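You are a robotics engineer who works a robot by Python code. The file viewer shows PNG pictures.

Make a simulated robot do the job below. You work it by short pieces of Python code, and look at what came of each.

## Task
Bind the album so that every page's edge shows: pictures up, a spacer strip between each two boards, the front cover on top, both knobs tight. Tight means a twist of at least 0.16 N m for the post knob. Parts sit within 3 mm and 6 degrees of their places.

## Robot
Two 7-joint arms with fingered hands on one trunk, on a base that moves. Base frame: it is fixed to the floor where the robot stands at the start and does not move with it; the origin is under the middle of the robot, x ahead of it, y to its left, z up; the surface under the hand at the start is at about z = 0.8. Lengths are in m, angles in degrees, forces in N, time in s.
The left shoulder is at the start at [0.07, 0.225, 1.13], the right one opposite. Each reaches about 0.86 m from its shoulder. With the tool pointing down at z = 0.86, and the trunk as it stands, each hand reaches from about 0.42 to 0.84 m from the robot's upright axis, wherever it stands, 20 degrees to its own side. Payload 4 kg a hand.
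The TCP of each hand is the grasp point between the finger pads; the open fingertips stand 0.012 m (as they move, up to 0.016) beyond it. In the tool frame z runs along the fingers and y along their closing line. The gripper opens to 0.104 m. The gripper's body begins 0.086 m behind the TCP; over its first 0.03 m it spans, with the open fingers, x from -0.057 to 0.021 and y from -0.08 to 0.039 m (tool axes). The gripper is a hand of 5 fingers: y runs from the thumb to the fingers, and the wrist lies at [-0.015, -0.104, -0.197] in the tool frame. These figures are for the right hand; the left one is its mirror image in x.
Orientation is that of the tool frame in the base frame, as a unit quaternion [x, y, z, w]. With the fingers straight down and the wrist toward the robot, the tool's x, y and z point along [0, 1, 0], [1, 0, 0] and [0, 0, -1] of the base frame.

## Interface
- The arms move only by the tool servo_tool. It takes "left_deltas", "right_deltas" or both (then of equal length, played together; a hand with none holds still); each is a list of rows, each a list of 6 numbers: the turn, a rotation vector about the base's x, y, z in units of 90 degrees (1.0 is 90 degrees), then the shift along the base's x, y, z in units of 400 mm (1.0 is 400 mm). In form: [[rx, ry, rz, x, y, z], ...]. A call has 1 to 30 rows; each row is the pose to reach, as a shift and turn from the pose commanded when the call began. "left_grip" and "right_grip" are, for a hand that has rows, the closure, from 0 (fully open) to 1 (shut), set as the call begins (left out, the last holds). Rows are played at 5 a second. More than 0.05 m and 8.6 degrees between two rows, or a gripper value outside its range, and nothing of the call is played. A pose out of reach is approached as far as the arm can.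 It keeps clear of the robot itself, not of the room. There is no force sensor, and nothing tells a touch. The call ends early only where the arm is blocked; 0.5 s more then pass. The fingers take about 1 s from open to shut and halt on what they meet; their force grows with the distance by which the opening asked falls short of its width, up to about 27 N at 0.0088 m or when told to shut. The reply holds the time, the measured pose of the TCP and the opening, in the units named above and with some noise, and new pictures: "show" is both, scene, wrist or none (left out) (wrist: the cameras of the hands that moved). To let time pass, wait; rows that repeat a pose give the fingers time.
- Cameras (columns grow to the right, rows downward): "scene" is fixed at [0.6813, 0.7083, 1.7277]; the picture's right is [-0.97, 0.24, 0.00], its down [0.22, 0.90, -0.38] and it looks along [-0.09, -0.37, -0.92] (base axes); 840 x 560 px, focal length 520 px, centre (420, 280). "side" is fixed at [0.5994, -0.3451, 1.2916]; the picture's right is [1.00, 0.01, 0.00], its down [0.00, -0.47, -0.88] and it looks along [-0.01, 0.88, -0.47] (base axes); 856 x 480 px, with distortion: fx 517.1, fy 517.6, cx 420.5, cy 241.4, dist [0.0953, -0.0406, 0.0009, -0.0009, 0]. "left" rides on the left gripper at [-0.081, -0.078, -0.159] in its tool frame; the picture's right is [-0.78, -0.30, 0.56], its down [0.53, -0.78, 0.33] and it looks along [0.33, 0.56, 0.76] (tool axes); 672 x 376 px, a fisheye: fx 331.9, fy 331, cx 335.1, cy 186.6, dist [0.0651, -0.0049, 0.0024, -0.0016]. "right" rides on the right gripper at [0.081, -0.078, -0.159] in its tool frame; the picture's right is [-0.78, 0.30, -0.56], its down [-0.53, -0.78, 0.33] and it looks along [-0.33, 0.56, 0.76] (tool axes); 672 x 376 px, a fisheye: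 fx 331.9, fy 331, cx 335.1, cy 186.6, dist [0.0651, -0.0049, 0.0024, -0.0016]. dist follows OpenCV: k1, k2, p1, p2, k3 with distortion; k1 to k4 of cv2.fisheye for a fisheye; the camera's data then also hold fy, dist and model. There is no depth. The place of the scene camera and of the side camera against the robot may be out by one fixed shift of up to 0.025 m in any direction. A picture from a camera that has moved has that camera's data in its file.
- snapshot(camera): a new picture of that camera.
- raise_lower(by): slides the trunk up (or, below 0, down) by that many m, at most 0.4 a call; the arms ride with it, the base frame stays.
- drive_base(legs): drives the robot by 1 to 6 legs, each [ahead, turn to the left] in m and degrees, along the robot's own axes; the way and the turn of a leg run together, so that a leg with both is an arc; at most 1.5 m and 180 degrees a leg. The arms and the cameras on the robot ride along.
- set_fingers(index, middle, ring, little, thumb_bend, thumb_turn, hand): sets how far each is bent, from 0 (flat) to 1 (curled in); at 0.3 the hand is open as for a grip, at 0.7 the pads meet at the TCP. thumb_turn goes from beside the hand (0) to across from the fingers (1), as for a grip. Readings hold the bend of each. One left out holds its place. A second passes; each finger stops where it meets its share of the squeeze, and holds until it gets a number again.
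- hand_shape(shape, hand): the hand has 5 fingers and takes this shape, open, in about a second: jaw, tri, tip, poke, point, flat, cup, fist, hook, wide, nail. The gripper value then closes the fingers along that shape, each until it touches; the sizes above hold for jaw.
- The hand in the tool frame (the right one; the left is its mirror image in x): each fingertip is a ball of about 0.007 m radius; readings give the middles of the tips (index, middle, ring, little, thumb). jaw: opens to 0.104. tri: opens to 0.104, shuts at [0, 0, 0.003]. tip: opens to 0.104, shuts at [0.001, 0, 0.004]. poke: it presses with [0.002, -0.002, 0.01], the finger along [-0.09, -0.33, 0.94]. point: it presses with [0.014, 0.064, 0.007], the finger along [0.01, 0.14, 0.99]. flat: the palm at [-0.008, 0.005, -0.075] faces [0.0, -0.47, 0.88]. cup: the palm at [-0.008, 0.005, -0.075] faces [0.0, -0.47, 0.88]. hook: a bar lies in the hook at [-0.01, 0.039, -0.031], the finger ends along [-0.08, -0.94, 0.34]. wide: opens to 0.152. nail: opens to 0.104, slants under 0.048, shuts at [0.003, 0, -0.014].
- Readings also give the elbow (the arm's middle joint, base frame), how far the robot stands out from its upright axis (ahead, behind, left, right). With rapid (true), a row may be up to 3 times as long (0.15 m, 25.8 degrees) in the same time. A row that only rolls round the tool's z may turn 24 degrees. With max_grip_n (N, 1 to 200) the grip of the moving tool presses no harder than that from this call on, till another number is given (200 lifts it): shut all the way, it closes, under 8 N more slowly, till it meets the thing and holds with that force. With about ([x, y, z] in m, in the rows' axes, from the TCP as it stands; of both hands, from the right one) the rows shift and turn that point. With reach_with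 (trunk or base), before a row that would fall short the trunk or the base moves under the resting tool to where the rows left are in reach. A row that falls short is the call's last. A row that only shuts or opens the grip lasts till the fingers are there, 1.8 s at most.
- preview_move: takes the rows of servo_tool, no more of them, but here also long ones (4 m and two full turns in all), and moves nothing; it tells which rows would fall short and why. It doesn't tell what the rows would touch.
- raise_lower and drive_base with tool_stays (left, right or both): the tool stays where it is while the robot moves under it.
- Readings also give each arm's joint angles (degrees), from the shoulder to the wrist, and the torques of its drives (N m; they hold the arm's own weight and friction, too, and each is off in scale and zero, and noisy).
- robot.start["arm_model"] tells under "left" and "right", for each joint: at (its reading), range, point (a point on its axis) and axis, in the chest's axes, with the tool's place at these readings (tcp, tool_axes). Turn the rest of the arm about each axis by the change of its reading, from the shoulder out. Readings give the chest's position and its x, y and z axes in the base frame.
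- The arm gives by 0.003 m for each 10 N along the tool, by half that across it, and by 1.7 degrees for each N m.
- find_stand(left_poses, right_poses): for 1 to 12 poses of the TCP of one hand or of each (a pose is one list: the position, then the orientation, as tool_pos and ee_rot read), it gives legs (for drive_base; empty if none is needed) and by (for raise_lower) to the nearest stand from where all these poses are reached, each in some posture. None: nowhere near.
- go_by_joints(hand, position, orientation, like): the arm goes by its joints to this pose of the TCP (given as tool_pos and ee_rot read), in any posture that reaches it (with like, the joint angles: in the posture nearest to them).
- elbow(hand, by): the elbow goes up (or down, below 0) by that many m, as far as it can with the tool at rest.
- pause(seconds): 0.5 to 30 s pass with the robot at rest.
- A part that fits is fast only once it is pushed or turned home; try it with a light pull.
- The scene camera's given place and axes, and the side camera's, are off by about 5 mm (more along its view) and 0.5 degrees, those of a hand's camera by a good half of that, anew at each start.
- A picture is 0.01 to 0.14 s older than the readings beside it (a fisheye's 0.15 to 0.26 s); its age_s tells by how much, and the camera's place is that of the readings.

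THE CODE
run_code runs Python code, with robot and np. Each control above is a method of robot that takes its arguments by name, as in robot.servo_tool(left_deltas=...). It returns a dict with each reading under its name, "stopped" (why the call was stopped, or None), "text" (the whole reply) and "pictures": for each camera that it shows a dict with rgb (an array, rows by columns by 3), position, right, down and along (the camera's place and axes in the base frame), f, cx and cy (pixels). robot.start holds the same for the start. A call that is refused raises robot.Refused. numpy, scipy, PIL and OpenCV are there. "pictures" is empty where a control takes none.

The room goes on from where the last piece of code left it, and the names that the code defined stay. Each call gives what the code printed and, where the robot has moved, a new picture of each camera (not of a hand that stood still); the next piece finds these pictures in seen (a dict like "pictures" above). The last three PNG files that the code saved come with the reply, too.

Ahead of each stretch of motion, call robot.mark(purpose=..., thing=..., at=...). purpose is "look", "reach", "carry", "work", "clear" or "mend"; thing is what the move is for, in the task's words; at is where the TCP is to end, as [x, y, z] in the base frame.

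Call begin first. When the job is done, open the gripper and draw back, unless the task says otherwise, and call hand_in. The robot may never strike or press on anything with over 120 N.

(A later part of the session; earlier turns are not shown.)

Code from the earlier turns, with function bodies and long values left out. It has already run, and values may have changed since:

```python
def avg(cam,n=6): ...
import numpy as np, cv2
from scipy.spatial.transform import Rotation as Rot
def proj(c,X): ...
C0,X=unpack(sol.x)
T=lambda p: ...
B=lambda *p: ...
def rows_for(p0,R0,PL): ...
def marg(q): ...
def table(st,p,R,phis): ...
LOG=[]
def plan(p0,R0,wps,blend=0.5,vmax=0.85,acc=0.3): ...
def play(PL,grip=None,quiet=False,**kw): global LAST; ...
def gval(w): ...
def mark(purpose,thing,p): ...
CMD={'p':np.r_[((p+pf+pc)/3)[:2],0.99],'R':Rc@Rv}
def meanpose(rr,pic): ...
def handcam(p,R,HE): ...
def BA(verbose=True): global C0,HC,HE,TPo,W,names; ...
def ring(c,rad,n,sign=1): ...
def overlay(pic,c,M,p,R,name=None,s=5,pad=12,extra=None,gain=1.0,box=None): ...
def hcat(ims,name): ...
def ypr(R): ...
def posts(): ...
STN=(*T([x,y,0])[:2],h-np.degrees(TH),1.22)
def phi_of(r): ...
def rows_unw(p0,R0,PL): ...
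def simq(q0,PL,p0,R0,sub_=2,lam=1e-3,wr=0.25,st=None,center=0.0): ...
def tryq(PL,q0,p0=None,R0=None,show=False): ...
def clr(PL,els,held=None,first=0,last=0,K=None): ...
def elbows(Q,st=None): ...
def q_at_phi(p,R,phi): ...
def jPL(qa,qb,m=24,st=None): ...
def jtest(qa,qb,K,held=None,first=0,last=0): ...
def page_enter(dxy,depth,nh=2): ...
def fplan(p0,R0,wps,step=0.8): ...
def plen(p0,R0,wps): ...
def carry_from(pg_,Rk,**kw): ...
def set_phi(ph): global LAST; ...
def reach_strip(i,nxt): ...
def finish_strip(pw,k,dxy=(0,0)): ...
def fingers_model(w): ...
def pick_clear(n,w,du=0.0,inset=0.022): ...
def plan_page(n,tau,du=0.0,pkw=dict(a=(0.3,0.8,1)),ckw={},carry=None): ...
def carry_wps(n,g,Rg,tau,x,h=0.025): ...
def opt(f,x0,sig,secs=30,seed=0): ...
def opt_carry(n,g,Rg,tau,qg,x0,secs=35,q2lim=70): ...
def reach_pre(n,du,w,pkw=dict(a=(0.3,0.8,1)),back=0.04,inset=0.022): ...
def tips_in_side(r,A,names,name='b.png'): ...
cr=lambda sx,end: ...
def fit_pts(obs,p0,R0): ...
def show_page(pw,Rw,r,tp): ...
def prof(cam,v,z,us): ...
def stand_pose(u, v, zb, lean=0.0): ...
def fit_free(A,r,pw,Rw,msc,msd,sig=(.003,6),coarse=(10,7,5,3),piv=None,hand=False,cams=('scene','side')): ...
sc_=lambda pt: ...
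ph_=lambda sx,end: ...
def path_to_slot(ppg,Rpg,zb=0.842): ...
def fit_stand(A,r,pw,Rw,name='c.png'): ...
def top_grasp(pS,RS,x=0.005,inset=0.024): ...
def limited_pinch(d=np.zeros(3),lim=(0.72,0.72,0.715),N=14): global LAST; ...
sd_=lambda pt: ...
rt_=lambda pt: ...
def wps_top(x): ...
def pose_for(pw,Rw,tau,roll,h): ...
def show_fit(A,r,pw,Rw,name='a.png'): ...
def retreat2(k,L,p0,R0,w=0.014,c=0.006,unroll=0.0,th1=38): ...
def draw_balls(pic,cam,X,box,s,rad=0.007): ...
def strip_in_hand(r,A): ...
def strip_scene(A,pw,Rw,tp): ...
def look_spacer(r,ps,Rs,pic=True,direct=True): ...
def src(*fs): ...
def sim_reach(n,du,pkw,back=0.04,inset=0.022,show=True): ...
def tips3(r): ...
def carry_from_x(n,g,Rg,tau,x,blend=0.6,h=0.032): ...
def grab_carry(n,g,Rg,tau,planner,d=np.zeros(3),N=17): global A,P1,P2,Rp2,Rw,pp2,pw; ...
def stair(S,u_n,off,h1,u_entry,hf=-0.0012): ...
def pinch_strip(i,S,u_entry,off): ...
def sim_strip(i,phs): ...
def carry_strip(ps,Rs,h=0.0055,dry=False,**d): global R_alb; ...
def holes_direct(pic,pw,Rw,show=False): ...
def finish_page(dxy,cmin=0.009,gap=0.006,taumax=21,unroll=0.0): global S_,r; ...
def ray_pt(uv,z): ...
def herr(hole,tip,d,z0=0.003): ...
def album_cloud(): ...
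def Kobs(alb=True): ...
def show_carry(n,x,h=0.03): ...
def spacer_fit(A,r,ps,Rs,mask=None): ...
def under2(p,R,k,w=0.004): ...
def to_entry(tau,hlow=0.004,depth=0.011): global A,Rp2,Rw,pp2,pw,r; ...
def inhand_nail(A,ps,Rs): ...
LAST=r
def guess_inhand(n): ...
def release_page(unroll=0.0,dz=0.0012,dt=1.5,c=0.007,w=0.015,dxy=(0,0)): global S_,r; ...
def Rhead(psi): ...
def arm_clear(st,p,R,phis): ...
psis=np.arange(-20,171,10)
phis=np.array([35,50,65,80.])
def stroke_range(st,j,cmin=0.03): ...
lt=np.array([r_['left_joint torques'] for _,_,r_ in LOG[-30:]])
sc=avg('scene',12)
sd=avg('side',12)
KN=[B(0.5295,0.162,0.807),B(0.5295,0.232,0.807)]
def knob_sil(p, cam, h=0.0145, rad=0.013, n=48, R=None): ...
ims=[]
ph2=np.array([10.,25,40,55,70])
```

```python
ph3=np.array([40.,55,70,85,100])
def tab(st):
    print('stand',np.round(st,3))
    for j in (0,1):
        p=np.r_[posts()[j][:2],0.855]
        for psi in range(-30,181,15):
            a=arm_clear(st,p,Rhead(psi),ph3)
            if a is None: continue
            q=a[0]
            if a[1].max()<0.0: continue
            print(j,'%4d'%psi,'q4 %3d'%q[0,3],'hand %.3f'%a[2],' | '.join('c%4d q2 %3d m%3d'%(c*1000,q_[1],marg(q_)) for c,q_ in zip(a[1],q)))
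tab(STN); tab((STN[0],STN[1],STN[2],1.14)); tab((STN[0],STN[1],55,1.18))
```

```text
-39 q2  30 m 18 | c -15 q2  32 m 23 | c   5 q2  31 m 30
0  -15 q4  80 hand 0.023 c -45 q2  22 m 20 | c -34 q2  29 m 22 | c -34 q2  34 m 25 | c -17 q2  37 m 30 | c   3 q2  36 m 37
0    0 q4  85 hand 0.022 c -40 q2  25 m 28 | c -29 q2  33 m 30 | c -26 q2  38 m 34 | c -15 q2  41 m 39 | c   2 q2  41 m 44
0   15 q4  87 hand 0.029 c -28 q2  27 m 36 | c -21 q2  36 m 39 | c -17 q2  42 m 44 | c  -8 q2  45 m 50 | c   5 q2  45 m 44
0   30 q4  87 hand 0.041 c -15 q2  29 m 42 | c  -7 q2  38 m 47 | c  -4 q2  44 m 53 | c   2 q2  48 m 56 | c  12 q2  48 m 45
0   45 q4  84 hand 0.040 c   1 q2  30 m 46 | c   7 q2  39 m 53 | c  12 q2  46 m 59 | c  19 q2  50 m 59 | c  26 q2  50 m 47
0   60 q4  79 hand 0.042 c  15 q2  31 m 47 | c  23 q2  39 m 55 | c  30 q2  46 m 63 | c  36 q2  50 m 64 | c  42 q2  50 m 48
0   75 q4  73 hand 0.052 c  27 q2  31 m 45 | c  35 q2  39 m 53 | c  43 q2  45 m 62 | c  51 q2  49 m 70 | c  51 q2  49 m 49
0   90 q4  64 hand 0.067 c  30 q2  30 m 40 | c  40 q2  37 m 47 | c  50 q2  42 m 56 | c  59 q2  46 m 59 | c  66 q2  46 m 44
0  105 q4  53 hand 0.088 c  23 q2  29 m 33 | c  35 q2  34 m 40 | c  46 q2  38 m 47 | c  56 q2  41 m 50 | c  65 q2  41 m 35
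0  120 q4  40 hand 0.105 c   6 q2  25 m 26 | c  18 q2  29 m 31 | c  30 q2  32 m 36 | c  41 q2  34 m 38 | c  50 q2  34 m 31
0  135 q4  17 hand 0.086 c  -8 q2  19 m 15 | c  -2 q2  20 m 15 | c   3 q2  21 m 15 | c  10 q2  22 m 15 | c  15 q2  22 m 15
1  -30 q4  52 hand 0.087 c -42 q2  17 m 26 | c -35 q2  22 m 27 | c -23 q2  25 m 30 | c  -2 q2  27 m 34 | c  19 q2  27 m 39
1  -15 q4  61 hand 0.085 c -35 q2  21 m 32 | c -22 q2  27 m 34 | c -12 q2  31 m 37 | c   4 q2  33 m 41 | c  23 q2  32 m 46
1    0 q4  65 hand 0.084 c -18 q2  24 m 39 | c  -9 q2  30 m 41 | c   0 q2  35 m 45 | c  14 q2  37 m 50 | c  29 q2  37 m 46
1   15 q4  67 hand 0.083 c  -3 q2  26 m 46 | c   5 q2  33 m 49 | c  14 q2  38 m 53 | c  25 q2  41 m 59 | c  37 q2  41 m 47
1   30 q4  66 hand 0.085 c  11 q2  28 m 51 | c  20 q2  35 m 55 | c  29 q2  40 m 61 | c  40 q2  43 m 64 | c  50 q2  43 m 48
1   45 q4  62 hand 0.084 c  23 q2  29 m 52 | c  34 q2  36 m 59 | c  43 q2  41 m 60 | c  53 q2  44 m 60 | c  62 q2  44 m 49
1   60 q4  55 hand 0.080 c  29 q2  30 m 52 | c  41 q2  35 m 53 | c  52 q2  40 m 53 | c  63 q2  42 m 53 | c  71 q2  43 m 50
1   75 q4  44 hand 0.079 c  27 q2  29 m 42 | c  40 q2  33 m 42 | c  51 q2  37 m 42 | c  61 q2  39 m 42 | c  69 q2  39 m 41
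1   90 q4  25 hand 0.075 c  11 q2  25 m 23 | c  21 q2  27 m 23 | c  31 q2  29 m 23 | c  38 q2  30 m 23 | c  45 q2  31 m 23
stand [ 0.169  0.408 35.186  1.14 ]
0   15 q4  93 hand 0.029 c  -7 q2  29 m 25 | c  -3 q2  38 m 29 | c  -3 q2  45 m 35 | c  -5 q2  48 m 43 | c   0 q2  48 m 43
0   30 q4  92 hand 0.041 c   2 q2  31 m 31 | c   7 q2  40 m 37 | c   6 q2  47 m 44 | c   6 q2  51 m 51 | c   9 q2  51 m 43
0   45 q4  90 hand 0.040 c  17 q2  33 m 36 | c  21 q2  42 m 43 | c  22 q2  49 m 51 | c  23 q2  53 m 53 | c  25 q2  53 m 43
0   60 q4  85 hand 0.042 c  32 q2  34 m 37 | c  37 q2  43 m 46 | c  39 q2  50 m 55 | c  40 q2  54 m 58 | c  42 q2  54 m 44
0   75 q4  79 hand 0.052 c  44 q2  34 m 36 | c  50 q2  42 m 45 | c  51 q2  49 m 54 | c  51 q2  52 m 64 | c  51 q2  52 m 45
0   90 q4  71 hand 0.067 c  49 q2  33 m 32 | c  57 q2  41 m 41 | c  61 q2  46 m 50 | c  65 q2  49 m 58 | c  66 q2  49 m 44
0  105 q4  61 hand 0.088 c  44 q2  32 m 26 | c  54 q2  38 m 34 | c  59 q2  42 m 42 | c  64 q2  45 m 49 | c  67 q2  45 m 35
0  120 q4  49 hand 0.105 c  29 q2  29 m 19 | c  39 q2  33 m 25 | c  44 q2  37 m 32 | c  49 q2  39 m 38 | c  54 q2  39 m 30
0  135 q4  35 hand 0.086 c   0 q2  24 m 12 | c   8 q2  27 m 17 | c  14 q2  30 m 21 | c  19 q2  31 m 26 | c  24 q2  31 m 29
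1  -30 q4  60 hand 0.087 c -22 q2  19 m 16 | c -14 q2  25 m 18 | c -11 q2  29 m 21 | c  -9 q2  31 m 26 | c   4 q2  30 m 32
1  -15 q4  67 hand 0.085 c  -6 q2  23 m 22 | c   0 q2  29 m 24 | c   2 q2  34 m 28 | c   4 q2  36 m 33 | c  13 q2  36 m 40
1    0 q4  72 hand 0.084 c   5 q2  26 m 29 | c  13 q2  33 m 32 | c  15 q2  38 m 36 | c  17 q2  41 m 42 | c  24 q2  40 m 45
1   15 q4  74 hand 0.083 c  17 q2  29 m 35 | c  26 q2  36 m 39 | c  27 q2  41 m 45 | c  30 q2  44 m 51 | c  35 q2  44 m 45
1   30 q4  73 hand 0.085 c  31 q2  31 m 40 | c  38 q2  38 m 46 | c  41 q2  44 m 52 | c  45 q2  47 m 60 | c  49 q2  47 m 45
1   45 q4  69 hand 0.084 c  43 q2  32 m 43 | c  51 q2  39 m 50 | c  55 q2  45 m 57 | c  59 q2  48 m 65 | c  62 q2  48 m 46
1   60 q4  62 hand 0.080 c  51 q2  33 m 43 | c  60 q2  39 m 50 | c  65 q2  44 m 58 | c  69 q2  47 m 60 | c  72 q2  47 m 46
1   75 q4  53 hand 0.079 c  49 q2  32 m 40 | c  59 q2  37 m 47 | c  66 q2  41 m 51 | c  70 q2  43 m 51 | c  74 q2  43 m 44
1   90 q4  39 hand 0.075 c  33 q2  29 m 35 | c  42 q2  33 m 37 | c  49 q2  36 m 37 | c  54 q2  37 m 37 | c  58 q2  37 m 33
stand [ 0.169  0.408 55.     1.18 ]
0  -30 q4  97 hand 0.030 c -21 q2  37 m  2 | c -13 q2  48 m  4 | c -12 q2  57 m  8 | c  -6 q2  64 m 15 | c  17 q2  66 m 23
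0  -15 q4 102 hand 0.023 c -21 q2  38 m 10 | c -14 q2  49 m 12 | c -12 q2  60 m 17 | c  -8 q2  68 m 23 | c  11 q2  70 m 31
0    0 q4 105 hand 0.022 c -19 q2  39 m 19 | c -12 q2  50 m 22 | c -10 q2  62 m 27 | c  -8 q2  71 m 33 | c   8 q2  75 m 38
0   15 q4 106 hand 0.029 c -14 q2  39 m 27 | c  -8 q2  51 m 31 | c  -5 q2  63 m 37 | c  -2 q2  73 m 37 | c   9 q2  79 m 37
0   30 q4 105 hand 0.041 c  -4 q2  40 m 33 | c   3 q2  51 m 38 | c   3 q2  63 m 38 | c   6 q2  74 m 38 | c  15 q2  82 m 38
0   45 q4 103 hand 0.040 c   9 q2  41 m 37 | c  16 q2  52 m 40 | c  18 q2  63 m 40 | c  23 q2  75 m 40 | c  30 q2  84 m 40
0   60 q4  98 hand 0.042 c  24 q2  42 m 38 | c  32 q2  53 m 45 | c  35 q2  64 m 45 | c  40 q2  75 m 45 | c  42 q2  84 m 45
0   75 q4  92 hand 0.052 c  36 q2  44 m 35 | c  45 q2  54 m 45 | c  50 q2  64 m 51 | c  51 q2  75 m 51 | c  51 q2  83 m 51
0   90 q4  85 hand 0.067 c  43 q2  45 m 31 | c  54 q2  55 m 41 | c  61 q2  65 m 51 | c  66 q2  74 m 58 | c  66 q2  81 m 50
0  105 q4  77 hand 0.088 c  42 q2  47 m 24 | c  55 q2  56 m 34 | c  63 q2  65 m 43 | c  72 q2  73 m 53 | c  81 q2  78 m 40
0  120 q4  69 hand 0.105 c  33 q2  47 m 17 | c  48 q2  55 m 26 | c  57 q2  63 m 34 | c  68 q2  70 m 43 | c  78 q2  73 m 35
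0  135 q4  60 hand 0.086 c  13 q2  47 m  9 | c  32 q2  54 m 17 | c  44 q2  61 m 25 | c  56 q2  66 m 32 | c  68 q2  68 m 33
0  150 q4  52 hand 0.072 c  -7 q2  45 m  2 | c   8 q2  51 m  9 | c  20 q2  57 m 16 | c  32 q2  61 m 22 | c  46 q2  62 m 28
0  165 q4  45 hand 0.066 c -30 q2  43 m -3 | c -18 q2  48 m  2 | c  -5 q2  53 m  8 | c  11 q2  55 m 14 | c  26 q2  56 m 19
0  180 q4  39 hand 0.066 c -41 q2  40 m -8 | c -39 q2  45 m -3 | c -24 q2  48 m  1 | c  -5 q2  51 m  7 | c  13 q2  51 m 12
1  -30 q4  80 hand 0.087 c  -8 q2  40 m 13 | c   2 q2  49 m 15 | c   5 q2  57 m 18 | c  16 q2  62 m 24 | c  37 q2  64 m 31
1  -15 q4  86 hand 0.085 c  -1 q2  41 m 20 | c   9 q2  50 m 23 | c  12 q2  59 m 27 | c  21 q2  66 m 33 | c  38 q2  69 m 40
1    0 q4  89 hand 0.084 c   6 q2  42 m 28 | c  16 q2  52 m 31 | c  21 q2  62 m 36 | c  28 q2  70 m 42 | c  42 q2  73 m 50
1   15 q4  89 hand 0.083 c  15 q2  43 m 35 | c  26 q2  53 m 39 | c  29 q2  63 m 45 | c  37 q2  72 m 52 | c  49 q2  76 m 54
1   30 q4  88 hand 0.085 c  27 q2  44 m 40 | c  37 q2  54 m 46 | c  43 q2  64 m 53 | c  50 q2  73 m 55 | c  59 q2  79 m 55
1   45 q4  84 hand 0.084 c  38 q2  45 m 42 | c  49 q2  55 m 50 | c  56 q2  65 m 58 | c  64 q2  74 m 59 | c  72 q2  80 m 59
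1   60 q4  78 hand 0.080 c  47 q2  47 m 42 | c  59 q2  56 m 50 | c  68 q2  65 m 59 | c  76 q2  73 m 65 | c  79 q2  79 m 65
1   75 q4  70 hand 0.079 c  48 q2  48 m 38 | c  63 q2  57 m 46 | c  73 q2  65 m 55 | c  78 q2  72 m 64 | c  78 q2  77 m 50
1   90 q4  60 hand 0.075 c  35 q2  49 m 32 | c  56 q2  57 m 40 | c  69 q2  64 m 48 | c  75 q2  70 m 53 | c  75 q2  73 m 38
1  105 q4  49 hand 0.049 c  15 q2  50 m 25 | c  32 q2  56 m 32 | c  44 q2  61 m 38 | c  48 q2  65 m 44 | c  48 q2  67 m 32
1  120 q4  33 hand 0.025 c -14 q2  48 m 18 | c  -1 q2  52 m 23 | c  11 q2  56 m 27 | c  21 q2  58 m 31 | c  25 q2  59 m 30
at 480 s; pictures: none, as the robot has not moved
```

```python
INRACK=[]; ALBOBS=True; KO=Kobs()
def clr2(PL,Q,st):
    els=elbows(Q,st); c=clr(PL,els,K=KO); return {k_:v for k_,v in c.items() if v[0]<0.06}
def phi_from_q(q,p,R,st):
    ph=np.arange(-30,140,1.0); t=table(st,p,R,ph); e=elbows([q],st)[0]; return ph[np.argmin(np.linalg.norm(t[2]-e,axis=1))]
q0=np.array(LAST['right_joint angles'])
print(ypr(CMD['R']@Rhead(-90).T), T(CMD['R'][:,1]),T(CMD['R'][:,2]))
def simseq(st,q,p,R,legs,show=True):
    for nm,wps in legs:
        PL=plan(p,R,wps,blend=0.6); Q,e=simq(q,PL,p,R,lam=0.02,st=st)
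        if show: print(' ',nm,len(PL),'rows q',np.round(Q[-1]).astype(int).tolist(),'min marg %d'%marg(Q).min(),'max q2 %d'%Q[:,1].max(),'err %.4f'%e,'phi',phi_from_q(Q[-1],*PL[-1],st),clr2(PL,Q,st))
        q=Q[-1]; p,R=PL[-1]
    return q,p,R
for z in (1.22,1.16):
  for psk in (80,100):
    st=(STN[0],STN[1],STN[2],z); print('z',z,'psi',psk)
    kp=KN[1]+[0,0,0.013]; up_=np.array([0,0,1.]); P1=np.r_[posts()[1][:2],0.857]
    simseq(st,q0,CMD['p'],CMD['R'],[('reach',[(B(0.86,0.33,0.95),Rhead(-30)),(B(0.72,0.22,0.94),Rhead(45)),(kp+0.06*up_,Rhead(psk)),(kp,Rhead(psk))]),
      ('carry',[(kp+0.07*up_,Rhead(psk)),(B(0.80,0.30,0.91),Rhead(90)),(P1+0.03*up_,Rhead(90)),(P1,Rhead(90))]),
      ('turn',[(P1,Rhead(10))]),('back',[(P1,Rhead(90))])])
```

```text
[43.88 -3.51 -5.19] [-0.0595 -0.7172 -0.6944] [ 0.0884  0.6891 -0.7193]
z 1.22 psi 80
  reach 30 rows q [35, 108, -105, 131, 59, 5, -15] min marg 7 max q2 124 err 0.0009 phi 139.0 {'hand-stand': (0.032, 16), 'hand-rack': (0.03, 29), 'hand-album': (0.051, 0), 'hand-table': (0.006, 29), 'hand-wall': (0.057, 0)}
  carry 18 rows q [-65, 146, 12, 74, 27, 26, 74] min marg 0 max q2 146 err 0.0879 phi 139.0 {'hand-rack': (0.036, 0), 'hand-posts': (0.012, 17), 'hand-album': (0.002, 17), 'hand-table': (0.012, 0)}
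  turn 14 rows q [-64, 147, 24, 89, 64, -35, 102] min marg 0 max q2 147 err 0.0173 phi 139.0 {'hand-posts': (0.012, 0), 'hand-album': (0.001, 4), 'hand-table': (0.042, 0)}
  back 14 rows q [-66, 147, 10, 70, 23, 37, 79] min marg 0 max q2 147 err 0.0171 phi 139.0 {'hand-posts': (0.012, 0), 'hand-album': (0.001, 0), 'hand-table': (0.042, 0)}
z 1.22 psi 100
  reach 33 rows q [-15, 110, -60, 127, 36, 16, 2] min marg 11 max q2 127 err 0.0013 phi 139.0 {'hand-stand': (0.032, 16), 'hand-rack': (0.032, 32), 'hand-album': (0.051, 0), 'hand-table': (0.006, 32), 'hand-wall': (0.057, 0)}
  carry 18 rows q [-65, 147, 11, 74, 28, 27, 73] min marg 0 max q2 146 err 0.0870 phi 139.0 {'hand-rack': (0.038, 0), 'hand-posts': (0.012, 17), 'hand-album': (0.002, 17), 'hand-table': (0.012, 0)}
  turn 14 rows q [-65, 147, 24, 89, 64, -35, 101] min marg 0 max q2 146 err 0.0173 phi 139.0 {'hand-posts': (0.012, 0), 'hand-album': (0.001, 4), 'hand-table': (0.042, 0)}
  back 14 rows q [-66, 147, 11, 70, 23, 37, 80] min marg 0 max q2 147 err 0.0171 phi 139.0 {'hand-posts': (0.012, 0), 'hand-album': (0.001, 0), 'hand-table': (0.042, 0)}
z 1.16 psi 80
  reach 30 rows q [35, 108, -105, 131, 59, 5, -15] min marg 7 max q2 124 err 0.0009 phi 139.0 {'hand-stand': (0.032, 16), 'hand-rack': (0.03, 29), 'hand-album': (0.051, 0), 'hand-table': (0.006, 29), 'hand-wall': (0.057, 0)}
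  carry 18 rows q [-65, 146, 12, 74, 27, 26, 74] min marg 0 max q2 146 err 0.0879 phi 139.0 {'hand-rack': (0.036, 0), 'hand-posts': (0.012, 17), 'hand-album': (0.002, 17), 'hand-table': (0.012, 0)}
  turn 14 rows q [-64, 147, 24, 89, 64, -35, 102] min marg 0 max q2 147 err 0.0173 phi 139.0 {'hand-posts': (0.012, 0), 'hand-album': (0.001, 4), 'hand-table': (0.042, 0)}
  back 14 rows q [-66, 147, 10, 70, 23, 37, 79] min marg 0 max q2 147 err 0.0171 phi 139.0 {'hand-posts': (0.012, 0), 'hand-album': (0.001, 0), 'hand-table': (0.042, 0)}
z 1.16 psi 100
  reach 33 rows q [-15, 110, -60, 127, 36, 16, 2] min marg 11 max q2 127 err 0.0013 phi 139.0 {'hand-stand': (0.032, 16), 'hand-rack': (0.032, 32), 'hand-album': (0.051, 0), 'hand-table': (0.006, 32), 'hand-wall': (0.057, 0)}
  carry 18 rows q [-65, 147, 11, 74, 28, 27, 73] min marg 0 max q2 146 err 0.0870 phi 139.0 {'hand-rack': (0.038, 0), 'hand-posts': (0.012, 17), 'hand-album': (0.002, 17), 'hand-table': (0.012, 0)}
  turn 14 rows q [-65, 147, 24, 89, 64, -35, 101] min marg 0 max q2 146 err 0.0173 phi 139.0 {'hand-posts': (0.012, 0), 'hand-album': (0.001, 4), 'hand-table': (0.042, 0)}
  back 14 rows q [-66, 147, 11, 70, 23, 37, 80] min marg 0 max q2 147 err 0.0171 phi 139.0 {'hand-posts': (0.012, 0), 'hand-album': (0.001, 0), 'hand-table': (0.042, 0)}
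at 480 s; pictures: none, as the robot has not moved
```

```python
def Rht(psi,tilt=0.,roll=0.): return Rhead(psi)@Rot.from_euler('xy',[tilt,roll],degrees=True).as_matrix()
Mx=Rhead(-90).T@CMD['R']; print('now as tilt',np.round(Rot.from_matrix(Mx).as_euler('xyz',degrees=True),1))
up_=np.array([0,0,1.])
def evalp(st,q,p,R,wps,blend=0.6):
    PL=plan(p,R,wps,blend=blend); Q,e=simq(q,PL,p,R,lam=0.02,st=st,sub_=1); return PL,Q,e
import time as _t
for psk in (80,):
    kp=KN[1]+[0,0,0.013]
    for tl in (-44,-30,-15):
        for mid in ((0.80,0.30,0.92),(0.80,0.18,0.92),(0.70,0.15,0.92),(0.7,0.25,0.92)):
            t0=_t.time()
            wps=[(B(0.86,0.33,0.92),Rht(-40,tl)),(B(*mid),Rht(40,tl)),(kp+0.06*up_,Rhead(psk)),(kp,Rhead(psk))]
            PL,Q,e=evalp(STN,q0,CMD['p'],CMD['R'],wps)
            print(tl,mid,len(PL),np.round(Q[-1]).astype(int).tolist(),'mm %d q2max %d'%(marg(Q).min(),Q[:,1].max()),'phi',phi_from_q(Q[-1],*PL[-1],STN),round(_t.time()-t0,2))
src(jPL); src(jtest)
```

```text
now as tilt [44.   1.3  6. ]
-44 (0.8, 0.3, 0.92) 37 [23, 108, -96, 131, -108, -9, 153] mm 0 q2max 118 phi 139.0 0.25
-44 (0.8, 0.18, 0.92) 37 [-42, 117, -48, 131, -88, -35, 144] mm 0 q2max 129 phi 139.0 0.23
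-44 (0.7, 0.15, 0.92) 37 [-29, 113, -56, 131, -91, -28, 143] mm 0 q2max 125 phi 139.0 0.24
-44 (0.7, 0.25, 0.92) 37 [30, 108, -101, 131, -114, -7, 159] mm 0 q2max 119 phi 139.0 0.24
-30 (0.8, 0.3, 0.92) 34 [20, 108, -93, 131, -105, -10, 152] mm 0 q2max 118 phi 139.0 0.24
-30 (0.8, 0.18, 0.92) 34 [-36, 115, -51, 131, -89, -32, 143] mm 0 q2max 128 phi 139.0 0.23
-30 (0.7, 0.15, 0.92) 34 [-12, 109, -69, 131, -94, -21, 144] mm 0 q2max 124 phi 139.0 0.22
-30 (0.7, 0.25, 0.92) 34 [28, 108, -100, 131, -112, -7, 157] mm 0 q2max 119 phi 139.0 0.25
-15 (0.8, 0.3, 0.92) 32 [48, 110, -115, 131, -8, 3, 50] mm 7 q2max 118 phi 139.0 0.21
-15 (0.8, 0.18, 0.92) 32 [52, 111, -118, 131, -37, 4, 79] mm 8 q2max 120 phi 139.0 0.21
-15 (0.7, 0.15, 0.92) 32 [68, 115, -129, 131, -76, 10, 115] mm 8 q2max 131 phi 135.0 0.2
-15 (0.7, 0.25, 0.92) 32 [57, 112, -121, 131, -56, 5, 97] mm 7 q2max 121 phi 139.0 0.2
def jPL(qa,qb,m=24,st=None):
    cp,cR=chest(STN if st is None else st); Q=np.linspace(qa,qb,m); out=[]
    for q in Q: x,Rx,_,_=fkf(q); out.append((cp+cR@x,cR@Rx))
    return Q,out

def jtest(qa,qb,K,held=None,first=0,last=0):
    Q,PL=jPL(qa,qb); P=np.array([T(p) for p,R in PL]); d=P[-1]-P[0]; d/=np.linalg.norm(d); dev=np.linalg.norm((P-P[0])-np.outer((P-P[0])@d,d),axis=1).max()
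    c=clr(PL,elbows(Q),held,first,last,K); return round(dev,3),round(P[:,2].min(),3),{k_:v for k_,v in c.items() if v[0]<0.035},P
at 480 s; pictures: none, as the robot has not moved
```

```python
for psk in (80,):
    kp=KN[1]+[0,0,0.013]
    for tl in (50,35,20):
        for mid in ((0.80,0.30,0.92),(0.80,0.18,0.92),(0.70,0.15,0.92),(0.7,0.25,0.92)):
            wps=[(B(0.86,0.33,0.92),Rht(-40,tl)),(B(*mid),Rht(40,tl)),(kp+0.06*up_,Rhead(psk)),(kp,Rhead(psk))]
            PL,Q,e=evalp(STN,q0,CMD['p'],CMD['R'],wps)
            print(tl,mid,len(PL),np.round(Q[-1]).astype(int).tolist(),'mm %d q2max %d'%(marg(Q).min(),Q[:,1].max()),'phi',phi_from_q(Q[-1],*PL[-1],STN))
for j in (0,1):
  for psk in (80,100):
    for ph in (55,70):
        pp=KN[j]+[0,0,0.07]; qb=q_at_phi(pp,Rhead(psk),ph); a=jtest(q0,qb,KO)
        print(j,psk,ph,np.round(qb).astype(int).tolist(),a[:3])
print(np.round(a[3][::3],3))
```

```text
50 (0.8, 0.3, 0.92) 31 [13, 108, -87, 131, 79, 12, -32] mm 5 q2max 117 phi 139.0
50 (0.8, 0.18, 0.92) 31 [59, 112, -123, 131, 117, -6, -76] mm 7 q2max 118 phi 139.0
50 (0.7, 0.15, 0.92) 31 [60, 113, -123, 131, 115, -6, -74] mm 6 q2max 119 phi 139.0
50 (0.7, 0.25, 0.92) 31 [11, 108, -86, 131, 80, 13, -32] mm 5 q2max 119 phi 139.0
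35 (0.8, 0.3, 0.92) 30 [13, 108, -88, 131, 78, 12, -32] mm 5 q2max 117 phi 139.0
35 (0.8, 0.18, 0.92) 30 [59, 112, -123, 131, 117, -6, -76] mm 7 q2max 119 phi 139.0
35 (0.7, 0.15, 0.92) 30 [60, 113, -124, 131, 114, -6, -74] mm 6 q2max 120 phi 139.0
35 (0.7, 0.25, 0.92) 30 [12, 108, -87, 131, 79, 13, -32] mm 5 q2max 119 phi 139.0
20 (0.8, 0.3, 0.92) 30 [19, 108, -92, 131, 76, 10, -30] mm 5 q2max 117 phi 139.0
20 (0.8, 0.18, 0.92) 30 [59, 112, -123, 131, 117, -6, -76] mm 8 q2max 120 phi 139.0
20 (0.7, 0.15, 0.92) 29 [61, 113, -124, 131, 113, -7, -72] mm 7 q2max 121 phi 139.0
20 (0.7, 0.25, 0.92) 29 [17, 108, -90, 131, 77, 11, -30] mm 6 q2max 119 phi 139.0
0 80 55 [-47, 13, 64, 130, 85, -96, -70] (np.float64(0.142), np.float64(0.854), {'hand-stand': (0.027, 12), 'hand-rack': (0.011, 19), 'hand-album': (0.008, 5), 'hand-table': (0.033, 17)})
0 80 70 [-59, 19, 60, 130, 91, -83, -69] (np.float64(0.145), np.float64(0.837), {'hand-rack': (-0.006, 18), 'hand-album': (-0.001, 4), 'hand-table': (0.008, 11)})
0 100 55 [-45, 20, 60, 127, 88, -105, -82] (np.float64(0.126), np.float64(0.854), {'hand-stand': (0.028, 12), 'hand-rack': (0.009, 18), 'hand-album': (0.008, 5), 'hand-table': (0.032, 10)})
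0 100 70 [-57, 27, 58, 127, 94, -91, -82] (np.float64(0.127), np.float64(0.838), {'hand-rack': (-0.002, 17), 'hand-album': (0.0, 5), 'hand-table': (0.008, 11)})
1 80 55 [-46, 15, 52, 139, 78, -89, -59] (np.float64(0.141), np.float64(0.858), {'hand-stand': (-0.013, 13), 'hand-rack': (0.031, 20), 'hand-album': (0.005, 4), 'hand-table': (0.031, 10)})
1 80 70 [-58, 24, 50, 139, 82, -75, -56] (np.float64(0.133), np.float64(0.841), {'hand-stand': (0.003, 13), 'hand-rack': (0.024, 20), 'hand-album': (-0.003, 5), 'hand-table': (0.008, 11)})
1 100 55 [-43, 23, 49, 134, 84, -97, -70] (np.float64(0.121), np.float64(0.859), {'hand-stand': (-0.006, 13), 'hand-rack': (0.033, 20), 'hand-album': (0.005, 5), 'hand-table': (0.032, 10)})
1 100 70 [-55, 32, 48, 134, 89, -83, -70] (np.float64(0.112), np.float64(0.844), {'hand-stand': (0.011, 12), 'hand-rack': (0.022, 19), 'hand-album': (-0.002, 5), 'hand-table': (0.011, 11)})
[[0.908 0.432 0.912]
 [0.831 0.459 0.878]
 [0.758 0.458 0.86 ]
 [0.696 0.435 0.851]
 [0.644 0.397 0.846]
 [0.602 0.351 0.844]
 [0.57  0.303 0.848]
 [0.544 0.257 0.862]]
at 480 s; pictures: none, as the robot has not moved
```

```python
rng=np.random.default_rng(1)
def wps_from(x,end):
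    x=x.reshape(-1,6); return [(B(*w[:3]),Rht(w[3],w[4],w[5])) for w in x]+end
def cost_path(x,st,q,p,R,end,full=False,first=2,last=3,qend=None):
    PL,Q,e=evalp(st,q,p,R,wps_from(x,end)); P=np.array([T(a) for a,_ in PL]); L=np.linalg.norm(np.diff(P,axis=0),axis=1).sum()
    c=len(PL)*0.5+L*20+max(0,Q[:,1].max()-68)*1.0+max(0,13-marg(Q).min())*2+e*500+max(0,28-Q[:,3].min())
    if qend is not None: c+=qend(Q[-1])
    cc=clr(PL[::2],elbows(Q[::2],st),first=first//2,last=last//2+1,K=KO)
    for k_,v in cc.items(): c+=max(0,0.03-v[0])*1000
    if full: return c,PL,Q,cc,L
    return c
def search(x0,sig,fc,n=150,tmax=50):
    x=np.array(x0,float); c=fc(x); s=1.0; t0=_t.time()
    for i in range(n):
        y=x+s*sig*rng.standard_normal(len(x))*(rng.random(len(x))<0.5); cy=fc(y)
        if cy<c: x,c=y,cy; s=min(s*1.3,1.5)
        else: s=max(s*0.96,0.15)
        if _t.time()-t0>tmax: break
    return x,c
sig6=np.array([.04,.04,.025,15,10,8])
kp=KN[0]+[0,0,0.013]; end=[(kp+0.05*up_,Rhead(90)),(kp,Rhead(90))]
for x0 in ([0.88,0.25,0.89,-70,20,0, 0.70,0.0,0.89,-10,30,0, 0.55,0.05,0.89,70,10,0],[0.88,0.25,0.89,-30,20,0, 0.75,0.08,0.89,40,20,0, 0.58,0.08,0.89,80,5,0]):
    x,c=search(x0,np.tile(sig6,3),lambda x:cost_path(x,STN,q0,CMD['p'],CMD['R'],end),n=400,tmax=55)
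    c,PL,Q,cc,L=cost_path(x,STN,q0,CMD['p'],CMD['R'],end,True)
    print(round(c,1),np.round(x.reshape(-1,6),2).tolist(),len(PL),round(L,2),np.round(Q[-1]),marg(Q).min(),Q[:,1].max(),phi_from_q(Q[-1],*PL[-1],STN),{k_:v for k_,v in cc.items() if v[0]<0.04})
```

```text
83.8 [[0.89, 0.2, 0.9, -56.52, 10.43, -0.39], [0.71, 0.06, 0.87, 5.71, 18.61, -7.52], [0.67, 0.01, 0.87, 46.14, -9.61, 2.11]] 32 0.75 [ 13. 112. -93. 121.  27.  23.   9.] 18.068837473580743 120.65175608816593 139.0 {'hand-rack': (0.031, 8), 'hand-strips': (0.032, 8)}
80.5 [[0.88, 0.28, 0.91, -22.42, 9.71, -5.47], [0.8, 0.18, 0.9, 46.46, 13.59, 7.53], [0.64, 0.18, 0.87, 84.27, 6.81, 15.55]] 32 0.59 [  57.  117. -121.  121.  151.  -24. -121.] 13.30509567765992 120.66238837359215 139.0 {'hand-rack': (0.032, 13)}
at 480 s; pictures: none, as the robot has not moved
```

```python
phs=np.array([57.,45,35,25,15,5])
a=arm_clear(STN,CMD['p'],CMD['R'],phs)
for ph,q,c in zip(phs,a[0],a[1]):
    print(ph,np.round(q).astype(int).tolist(),'clear %.3f'%c)
    for x in ([0.88,0.25,0.90,-50,20,0, 0.72,0.15,0.89,20,15,0],[0.86,0.28,0.91,-20,20,0, 0.72,0.2,0.89,55,10,0]):
        c,PL,Q,cc,L=cost_path(np.array(x),STN,q,CMD['p'],CMD['R'],end,True)
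        print('   ',round(c,1),len(PL),round(L,2),np.round(Q[-1]).astype(int).tolist(),'mm %d q2 %d'%(marg(Q).min(),Q[:,1].max()),phi_from_q(Q[-1],*PL[-1],STN),{k_:v for k_,v in cc.items() if v[0]<0.04})
```

```text
57.0 [49, 47, -35, 71, 61, -94, 139] clear 0.056
    85.1 30 0.6 [-8, 112, -78, 122, 47, 27, -8] mm 17 q2 124 139.0 {'hand-rack': (0.034, 12)}
    82.9 30 0.55 [68, 121, -127, 122, 134, -27, -106] mm 17 q2 124 137.0 {'hand-rack': (0.039, 12)}
45.0 [45, 41, -22, 71, 51, -100, 135] clear 0.056
    81.9 30 0.6 [7, 112, -88, 122, 35, 24, 2] mm 13 q2 122 139.0 {'hand-rack': (0.034, 12)}
    82.4 30 0.55 [67, 120, -126, 122, 136, -26, -108] mm 14 q2 123 138.0 {'hand-rack': (0.039, 12)}
35.0 [43, 36, -13, 71, 42, -105, 131] clear 0.056
    68.2 30 0.6 [-64, 28, 48, 122, 92, -72, -82] mm 0 q2 79 83.0 {'hand-rack': (0.034, 12)}
    91.3 30 0.55 [66, 120, -126, 122, 136, -26, -108] mm 10 q2 123 138.0 {'hand-rack': (0.039, 12)}
25.0 [42, 30, -4, 71, 32, -108, 126] clear 0.049
    47.1 30 0.6 [-61, 26, 48, 122, 90, -75, -82] mm 2 q2 65 80.0 {'hand-rack': (0.034, 12)}
    42.3 30 0.55 [-60, 25, 49, 122, 90, -77, -82] mm 4 q2 68 78.0 {'hand-rack': (0.039, 12)}
15.0 [42, 24, 4, 71, 22, -111, 120] clear 0.033
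    47.9 30 0.6 [-57, 23, 50, 122, 88, -80, -82] mm 2 q2 55 74.0 {'hand-rack': (0.034, 12)}
    45.1 30 0.55 [-56, 22, 50, 122, 87, -82, -82] mm 3 q2 57 72.0 {'hand-rack': (0.039, 12)}
5.0 [43, 19, 12, 71, 12, -113, 114] clear 0.015
    52.1 30 0.6 [-52, 19, 52, 122, 85, -86, -82] mm 0 q2 47 67.0 {'hand-rack': (0.034, 12)}
    49.3 30 0.55 [-51, 18, 52, 122, 84, -88, -83] mm 1 q2 49 65.0 {'hand-rack': (0.039, 12), 'arm-stand': (0.034, 1)}
at 480 s; pictures: none, as the robot has not moved
```

```python
for z in (1.22,1.16):
    st=(STN[0],STN[1],STN[2],z)
    for j in (0,1):
        for psi in (75,95,115):
            t=table(st,KN[j]+[0,0,0.013],Rhead(psi),np.array([45.,55,65,75]))
            print(z,j,psi,' | '.join('%s m%d'%(np.round(q).astype(int).tolist(),marg(q)) for q in t[0]))
qs=q_at_phi(CMD['p'],CMD['R'],25)
res={}
for j in (0,1):
    kp=KN[j]+[0,0,0.013]; end=[(kp+0.045*up_,Rhead(95)),(kp,Rhead(95))]
    x,c=search([0.86,0.28,0.91,-20,20,0, 0.72,0.2,0.89,55,10,0],np.tile(sig6,2),lambda x:cost_path(x,STN,qs,CMD['p'],CMD['R'],end,qend=lambda q:max(0,-52-q[0])*2),n=400,tmax=45)
    c,PL,Q,cc,L=cost_path(x,STN,qs,CMD['p'],CMD['R'],end,True); res[j]=(x,Q[-1])
    print(j,round(c,1),np.round(x.reshape(-1,6),2).tolist(),len(PL),round(L,2),np.round(Q[-1]),marg(Q).min(),Q[:,1].max(),phi_from_q(Q[-1],*PL[-1],STN),{k_:v for k_,v in cc.items() if v[0]<0.04})
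```

```text
1.22 0 75 [-37, 3, 62, 125, 73, -99, -77] m15 | [-45, 8, 58, 125, 77, -90, -75] m19 | [-52, 13, 54, 125, 81, -81, -73] m13 | [-59, 18, 51, 125, 85, -72, -72] m6
1.22 0 95 [-36, 10, 59, 121, 75, -108, -89] m7 | [-43, 15, 55, 121, 80, -99, -87] m15 | [-50, 20, 52, 121, 85, -90, -86] m15 | [-57, 25, 49, 121, 89, -81, -85] m8
1.22 0 115 [-34, 16, 54, 118, 75, -116, -101] m-1 | [-41, 21, 50, 118, 80, -108, -99] m7 | [-48, 27, 48, 118, 85, -99, -97] m16 | [-55, 33, 46, 118, 90, -90, -97] m11
1.22 1 75 [-40, 3, 49, 133, 67, -91, -67] m11 | [-46, 9, 45, 133, 70, -82, -64] m11 | [-52, 16, 42, 133, 73, -73, -61] m11 | [-59, 22, 40, 133, 75, -64, -58] m7
1.22 1 95 [-37, 11, 47, 129, 71, -100, -79] m15 | [-43, 17, 43, 129, 76, -91, -76] m15 | [-49, 24, 41, 129, 79, -82, -74] m15 | [-56, 30, 38, 129, 83, -73, -72] m10
1.22 1 115 [-34, 18, 42, 125, 74, -108, -89] m6 | [-40, 24, 39, 125, 78, -99, -87] m15 | [-46, 31, 37, 125, 83, -90, -86] m18 | [-52, 38, 35, 125, 87, -81, -85] m14
1.16 0 75 [-39, 8, 68, 132, 81, -104, -68] m11 | [-47, 11, 65, 132, 84, -95, -66] m12 | [-55, 15, 62, 132, 88, -85, -66] m10 | [-63, 20, 60, 132, 91, -76, -66] m2
1.16 0 95 [-37, 15, 64, 128, 84, -112, -79] m2 | [-45, 19, 62, 128, 88, -103, -78] m11 | [-53, 23, 60, 128, 92, -94, -78] m12 | [-62, 28, 58, 128, 96, -85, -79] m4
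1.16 0 115 [-35, 21, 59, 125, 85, -121, -90] m-5 | [-43, 25, 57, 125, 90, -111, -90] m3 | [-51, 30, 56, 125, 94, -102, -90] m12 | [-59, 35, 55, 125, 98, -93, -91] m6
1.16 1 75 [-40, 8, 56, 140, 74, -97, -57] m3 | [-47, 13, 53, 140, 77, -87, -55] m3 | [-55, 19, 51, 140, 79, -78, -53] m3 | [-62, 25, 50, 140, 81, -68, -51] m3
1.16 1 95 [-37, 16, 52, 136, 80, -105, -69] m8 | [-44, 21, 50, 136, 83, -95, -67] m8 | [-52, 27, 49, 136, 86, -86, -66] m8 | [-60, 33, 49, 136, 90, -76, -66] m6
1.16 1 115 [-33, 22, 47, 132, 83, -113, -79] m2 | [-41, 28, 46, 132, 87, -103, -78] m11 | [-48, 35, 45, 132, 91, -94, -78] m12 | [-56, 41, 45, 132, 94, -85, -78] m10
0 37.0 [[0.85, 0.35, 0.9, 11.7, 19.68, 37.56], [0.62, 0.2, 0.89, 80.14, -9.83, 5.45]] 30 0.51 [-51.  20.  51. 121.  85. -90. -86.] 7.100583147556236 47.690874330670134 66.0 {}
1 37.5 [[0.85, 0.35, 0.98, 11.66, 13.15, 29.74], [0.72, 0.3, 0.95, 31.83, 10.12, 15.95]] 30 0.52 [-50.  24.  40. 129.  80. -81. -74.] 6.921597098369517 54.47674772029265 66.0 {}
at 480 s; pictures: none, as the robot has not moved
```

```python
import collections
D=collections.defaultdict(list)
for _,_,r_ in LOG:
    if r_['right_shape'] in('tri','jaw'): D[(r_['right_shape'],round(r_['right_grip_width']/0.003)*0.003)].append(np.array(r_['right_fingertips'])[[0,1,4]])
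for k_ in sorted(D): print(k_[0],round(k_[1],3),len(D[k_]),np.round(np.mean(D[k_],0)*1000,1).tolist())
x=res[1][0]; print(np.round(x.reshape(-1,6),3))
```

```text
jaw 0.021 1 [[6.2, 14.6, 2.8], [-10.5, 17.1, 3.4], [0.1, -11.1, 0.1]]
jaw 0.027 1 [[6.6, 21.0, 4.5], [-10.5, 21.7, 4.1], [-0.4, -21.8, 2.5]]
jaw 0.03 3 [[5.7, 21.6, 4.5], [-10.7, 21.4, 3.8], [-0.2, -22.6, 2.4]]
tri 0.0 52 [[8.3, 4.7, 3.9], [-8.5, 5.2, 3.8], [-0.7, -6.6, 2.4]]
tri 0.012 4 [[8.6, 12.4, 3.9], [-8.6, 12.6, 3.6], [0.1, -14.2, 2.8]]
tri 0.015 13 [[8.7, 14.9, 3.9], [-8.8, 14.7, 4.1], [0.2, -15.7, 2.9]]
tri 0.018 7 [[8.6, 14.7, 4.0], [-9.0, 15.0, 3.8], [0.4, -15.6, 2.5]]
tri 0.021 25 [[8.8, 17.2, 3.8], [-8.6, 17.2, 3.9], [0.1, -19.5, 2.6]]
tri 0.024 15 [[8.7, 17.6, 3.5], [-9.0, 18.2, 3.6], [-0.1, -18.6, 2.9]]
tri 0.03 20 [[8.8, 22.8, 4.1], [-9.0, 22.9, 3.7], [0.0, -23.7, 3.0]]
tri 0.033 13 [[9.0, 23.4, 3.7], [-8.9, 23.3, 3.9], [0.1, -24.2, 2.9]]
tri 0.036 1 [[8.6, 25.9, 4.8], [-8.8, 26.1, 3.9], [0.1, -25.6, 2.4]]
[[ 0.852  0.352  0.975 11.656 13.154 29.737]
 [ 0.717  0.301  0.953 31.831 10.117 15.952]]
at 480 s; pictures: none, as the robot has not moved
```

```python
PSK=95
KG=[KN[j]+[0,0,0.013] for j in (0,1)]
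mark('reach','first post knob',KG[1])
r=set_phi(26)
q1_=np.array(r['right_joint angles'])
x=res[1][0]; end=[(KG[1]+0.035*up_,Rhead(PSK))]
PL=plan(CMD['p'],CMD['R'],wps_from(x,end),blend=0.6)
for Q,e in tryq(PL,q1_): print(np.round(Q[-1]),'mm',marg(Q).min(),'q2',Q[:,1].max(),e,{k_:v for k_,v in clr(PL,elbows(Q),K=KO).items() if v[0]<0.06})
print(len(PL)); print(robot.preview_move(right_deltas=[[float(a) for a in row] for row in rows_for(CMD['p'],CMD['R'],PL[:30])])['text'][:600])
```

```text
1 rows, joint margin 7 {}
t 480.7 stop None tcp [0.9038 0.4395 0.9115] err mm [-2.1  1.3 -1.2] deg [-0.1 -0.   0. ] w 0.0131 q [  42.   33.   -7.   71.   36. -107.  128.] elbow [0.619 0.239 1.024] chest z 1.2189
by -0.06 phi 29.0
[-52.  27.  46. 132.  84. -83. -70.] mm 8.296398871154196 q2 56.84804906619065 8.73769526721356e-07 {'hand-rack': (0.035, 26), 'hand-album': (0.051, 0), 'hand-table': (0.04, 29), 'hand-wall': (0.057, 0), 'arm-stand': (0.058, 0)}
[-52.  27.  46. 132.  84. -83. -70.] mm 8.296397365629204 q2 56.76873286248667 4.3325246185217736e-05 {'hand-rack': (0.035, 26), 'hand-album': (0.051, 0), 'hand-table': (0.04, 29), 'hand-wall': (0.057, 0), 'arm-stand': (0.058, 0)}
[-54.  28.  46. 132.  85. -81. -70.] mm 8.262967996201496 q2 58.147481533664966 2.3501143273468675e-05 {'hand-rack': (0.035, 26), 'hand-album': (0.051, 0), 'hand-table': (0.04, 29), 'hand-wall': (0.057, 0), 'arm-stand': (0.057, 0)}
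30
right hand would fall short: row 28, 29, 30 (row 28: joint 5, 7 at its end (1 is at the shoulder); short by 0.004 m and 83.0 degrees; another posture of the arm reaches the last pose; with reach_with the robot looks for a place from which the rows are in reach)
right fingertips at the last pose, as now bent (base frame): [[0.436, 0.375, 0.85], [0.452, 0.38, 0.851], [0.474, 0.366, 0.91], [0.485, 0.37, 0.917], [0.453, 0.35, 0.852]]
at 481 s; pictures: scene, side
```

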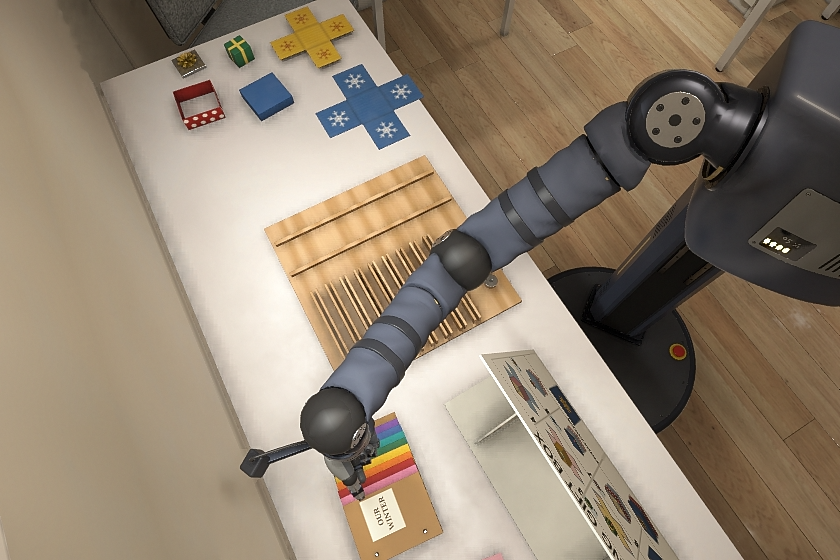

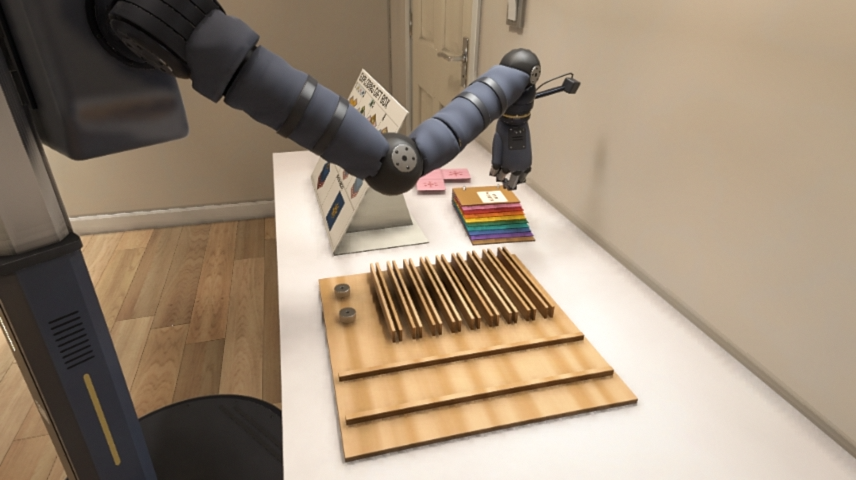

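```python
src(rows_for); src(rows_unw)
a=np.array(rows_for(CMD['p'],CMD['R'],PL)); b=np.array(rows_unw(CMD['p'],CMD['R'],PL))
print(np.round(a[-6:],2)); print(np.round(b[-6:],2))
print(robot.preview_move(right_deltas=b.tolist())['text'][:400])
```

```text
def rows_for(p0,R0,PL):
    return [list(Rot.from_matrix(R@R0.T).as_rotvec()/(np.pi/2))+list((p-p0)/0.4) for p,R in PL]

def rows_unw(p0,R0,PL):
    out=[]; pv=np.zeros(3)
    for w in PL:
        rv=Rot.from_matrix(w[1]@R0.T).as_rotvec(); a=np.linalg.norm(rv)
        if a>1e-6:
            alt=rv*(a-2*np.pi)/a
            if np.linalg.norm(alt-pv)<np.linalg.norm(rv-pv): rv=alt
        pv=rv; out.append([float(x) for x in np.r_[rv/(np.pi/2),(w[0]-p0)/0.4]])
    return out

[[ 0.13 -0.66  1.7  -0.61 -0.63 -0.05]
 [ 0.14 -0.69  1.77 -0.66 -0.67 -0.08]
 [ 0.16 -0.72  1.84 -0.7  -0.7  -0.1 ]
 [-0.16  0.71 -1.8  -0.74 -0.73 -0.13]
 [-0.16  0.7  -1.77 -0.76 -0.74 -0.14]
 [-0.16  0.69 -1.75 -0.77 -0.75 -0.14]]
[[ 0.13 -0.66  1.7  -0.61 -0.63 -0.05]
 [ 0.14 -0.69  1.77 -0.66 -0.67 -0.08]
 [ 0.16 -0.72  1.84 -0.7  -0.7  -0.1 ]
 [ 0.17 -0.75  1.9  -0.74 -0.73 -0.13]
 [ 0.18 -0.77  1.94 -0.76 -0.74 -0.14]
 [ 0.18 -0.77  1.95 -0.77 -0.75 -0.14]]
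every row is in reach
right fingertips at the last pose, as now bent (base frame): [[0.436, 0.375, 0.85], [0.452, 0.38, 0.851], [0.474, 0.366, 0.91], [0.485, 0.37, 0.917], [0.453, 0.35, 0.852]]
at 481 s; pictures: scene, side
```

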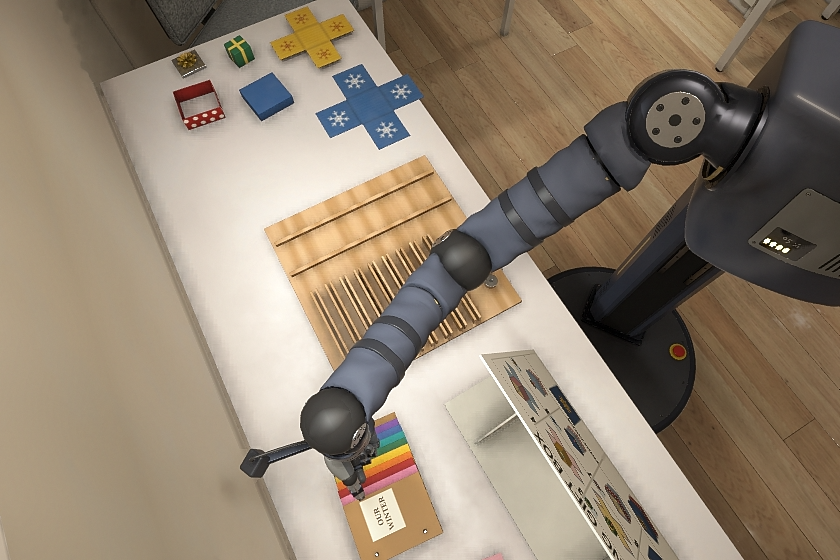

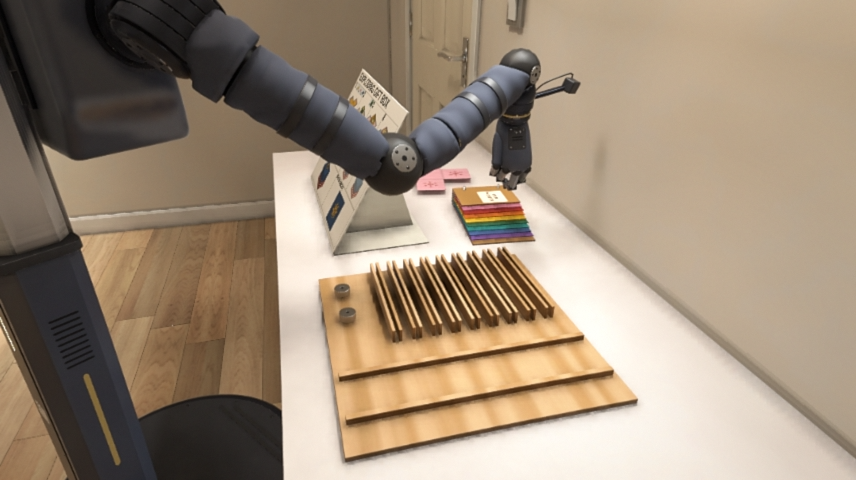

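```python
rows_for_old=rows_for; rows_for=rows_unw
mark('reach','first post knob',KG[1])
r=play(PL,grip=gval(0.040),max_grip_n=200)
print('phi',phi_of(r)); tips3(r)
hp=avg('right',6); sd=avg('side',6); sc=avg('scene',6)
p,R=meanpose(r,hp); print(T(p),T(p-CMD['p'])*1000)
hc=handcam(p,R,HE); ims=[]
top,bot,_=knob_sil(KN[1],hc); ims.append(overlay(hp,hc,np.r_[top,bot,ring((0,0,.0145),.0028,12)],KN[1],np.eye(3),s=8,pad=30))
X=p+np.array(r['right_fingertips'])[[0,1,4]]@R.T
uv=proj(C0['side'],[p])[0].astype(int); ims.append(draw_balls(sd,C0['side'],X,(uv[0]-35,uv[1]-35,uv[0]+35,uv[1]+45),10))
hcat(ims,'a.png')
```

```text
t 487.1 stop None tcp [0.5296 0.2326 0.8557] err mm [0.1 0.6 0.7] deg [-0.2 -0.1 -0.1] w 0.039 q [-52.  27.  46. 133.  84. -83. -70.] elbow [0.268 0.01  1.033] chest z 1.2189
phi 66.0
tips [[7.9, 27.4, 4.2], [-9.3, 26.6, 3.8], [0.5, -28.0, 3.6]] roll 3 pitch 0 [0.54, 0.55, 0.95, 0.96, 0.55, 1.0]
[0.53   0.2316 0.8554] [ 0.4828 -0.3551  0.4379]
at 487 s; pictures: scene, right, side, a.png
```

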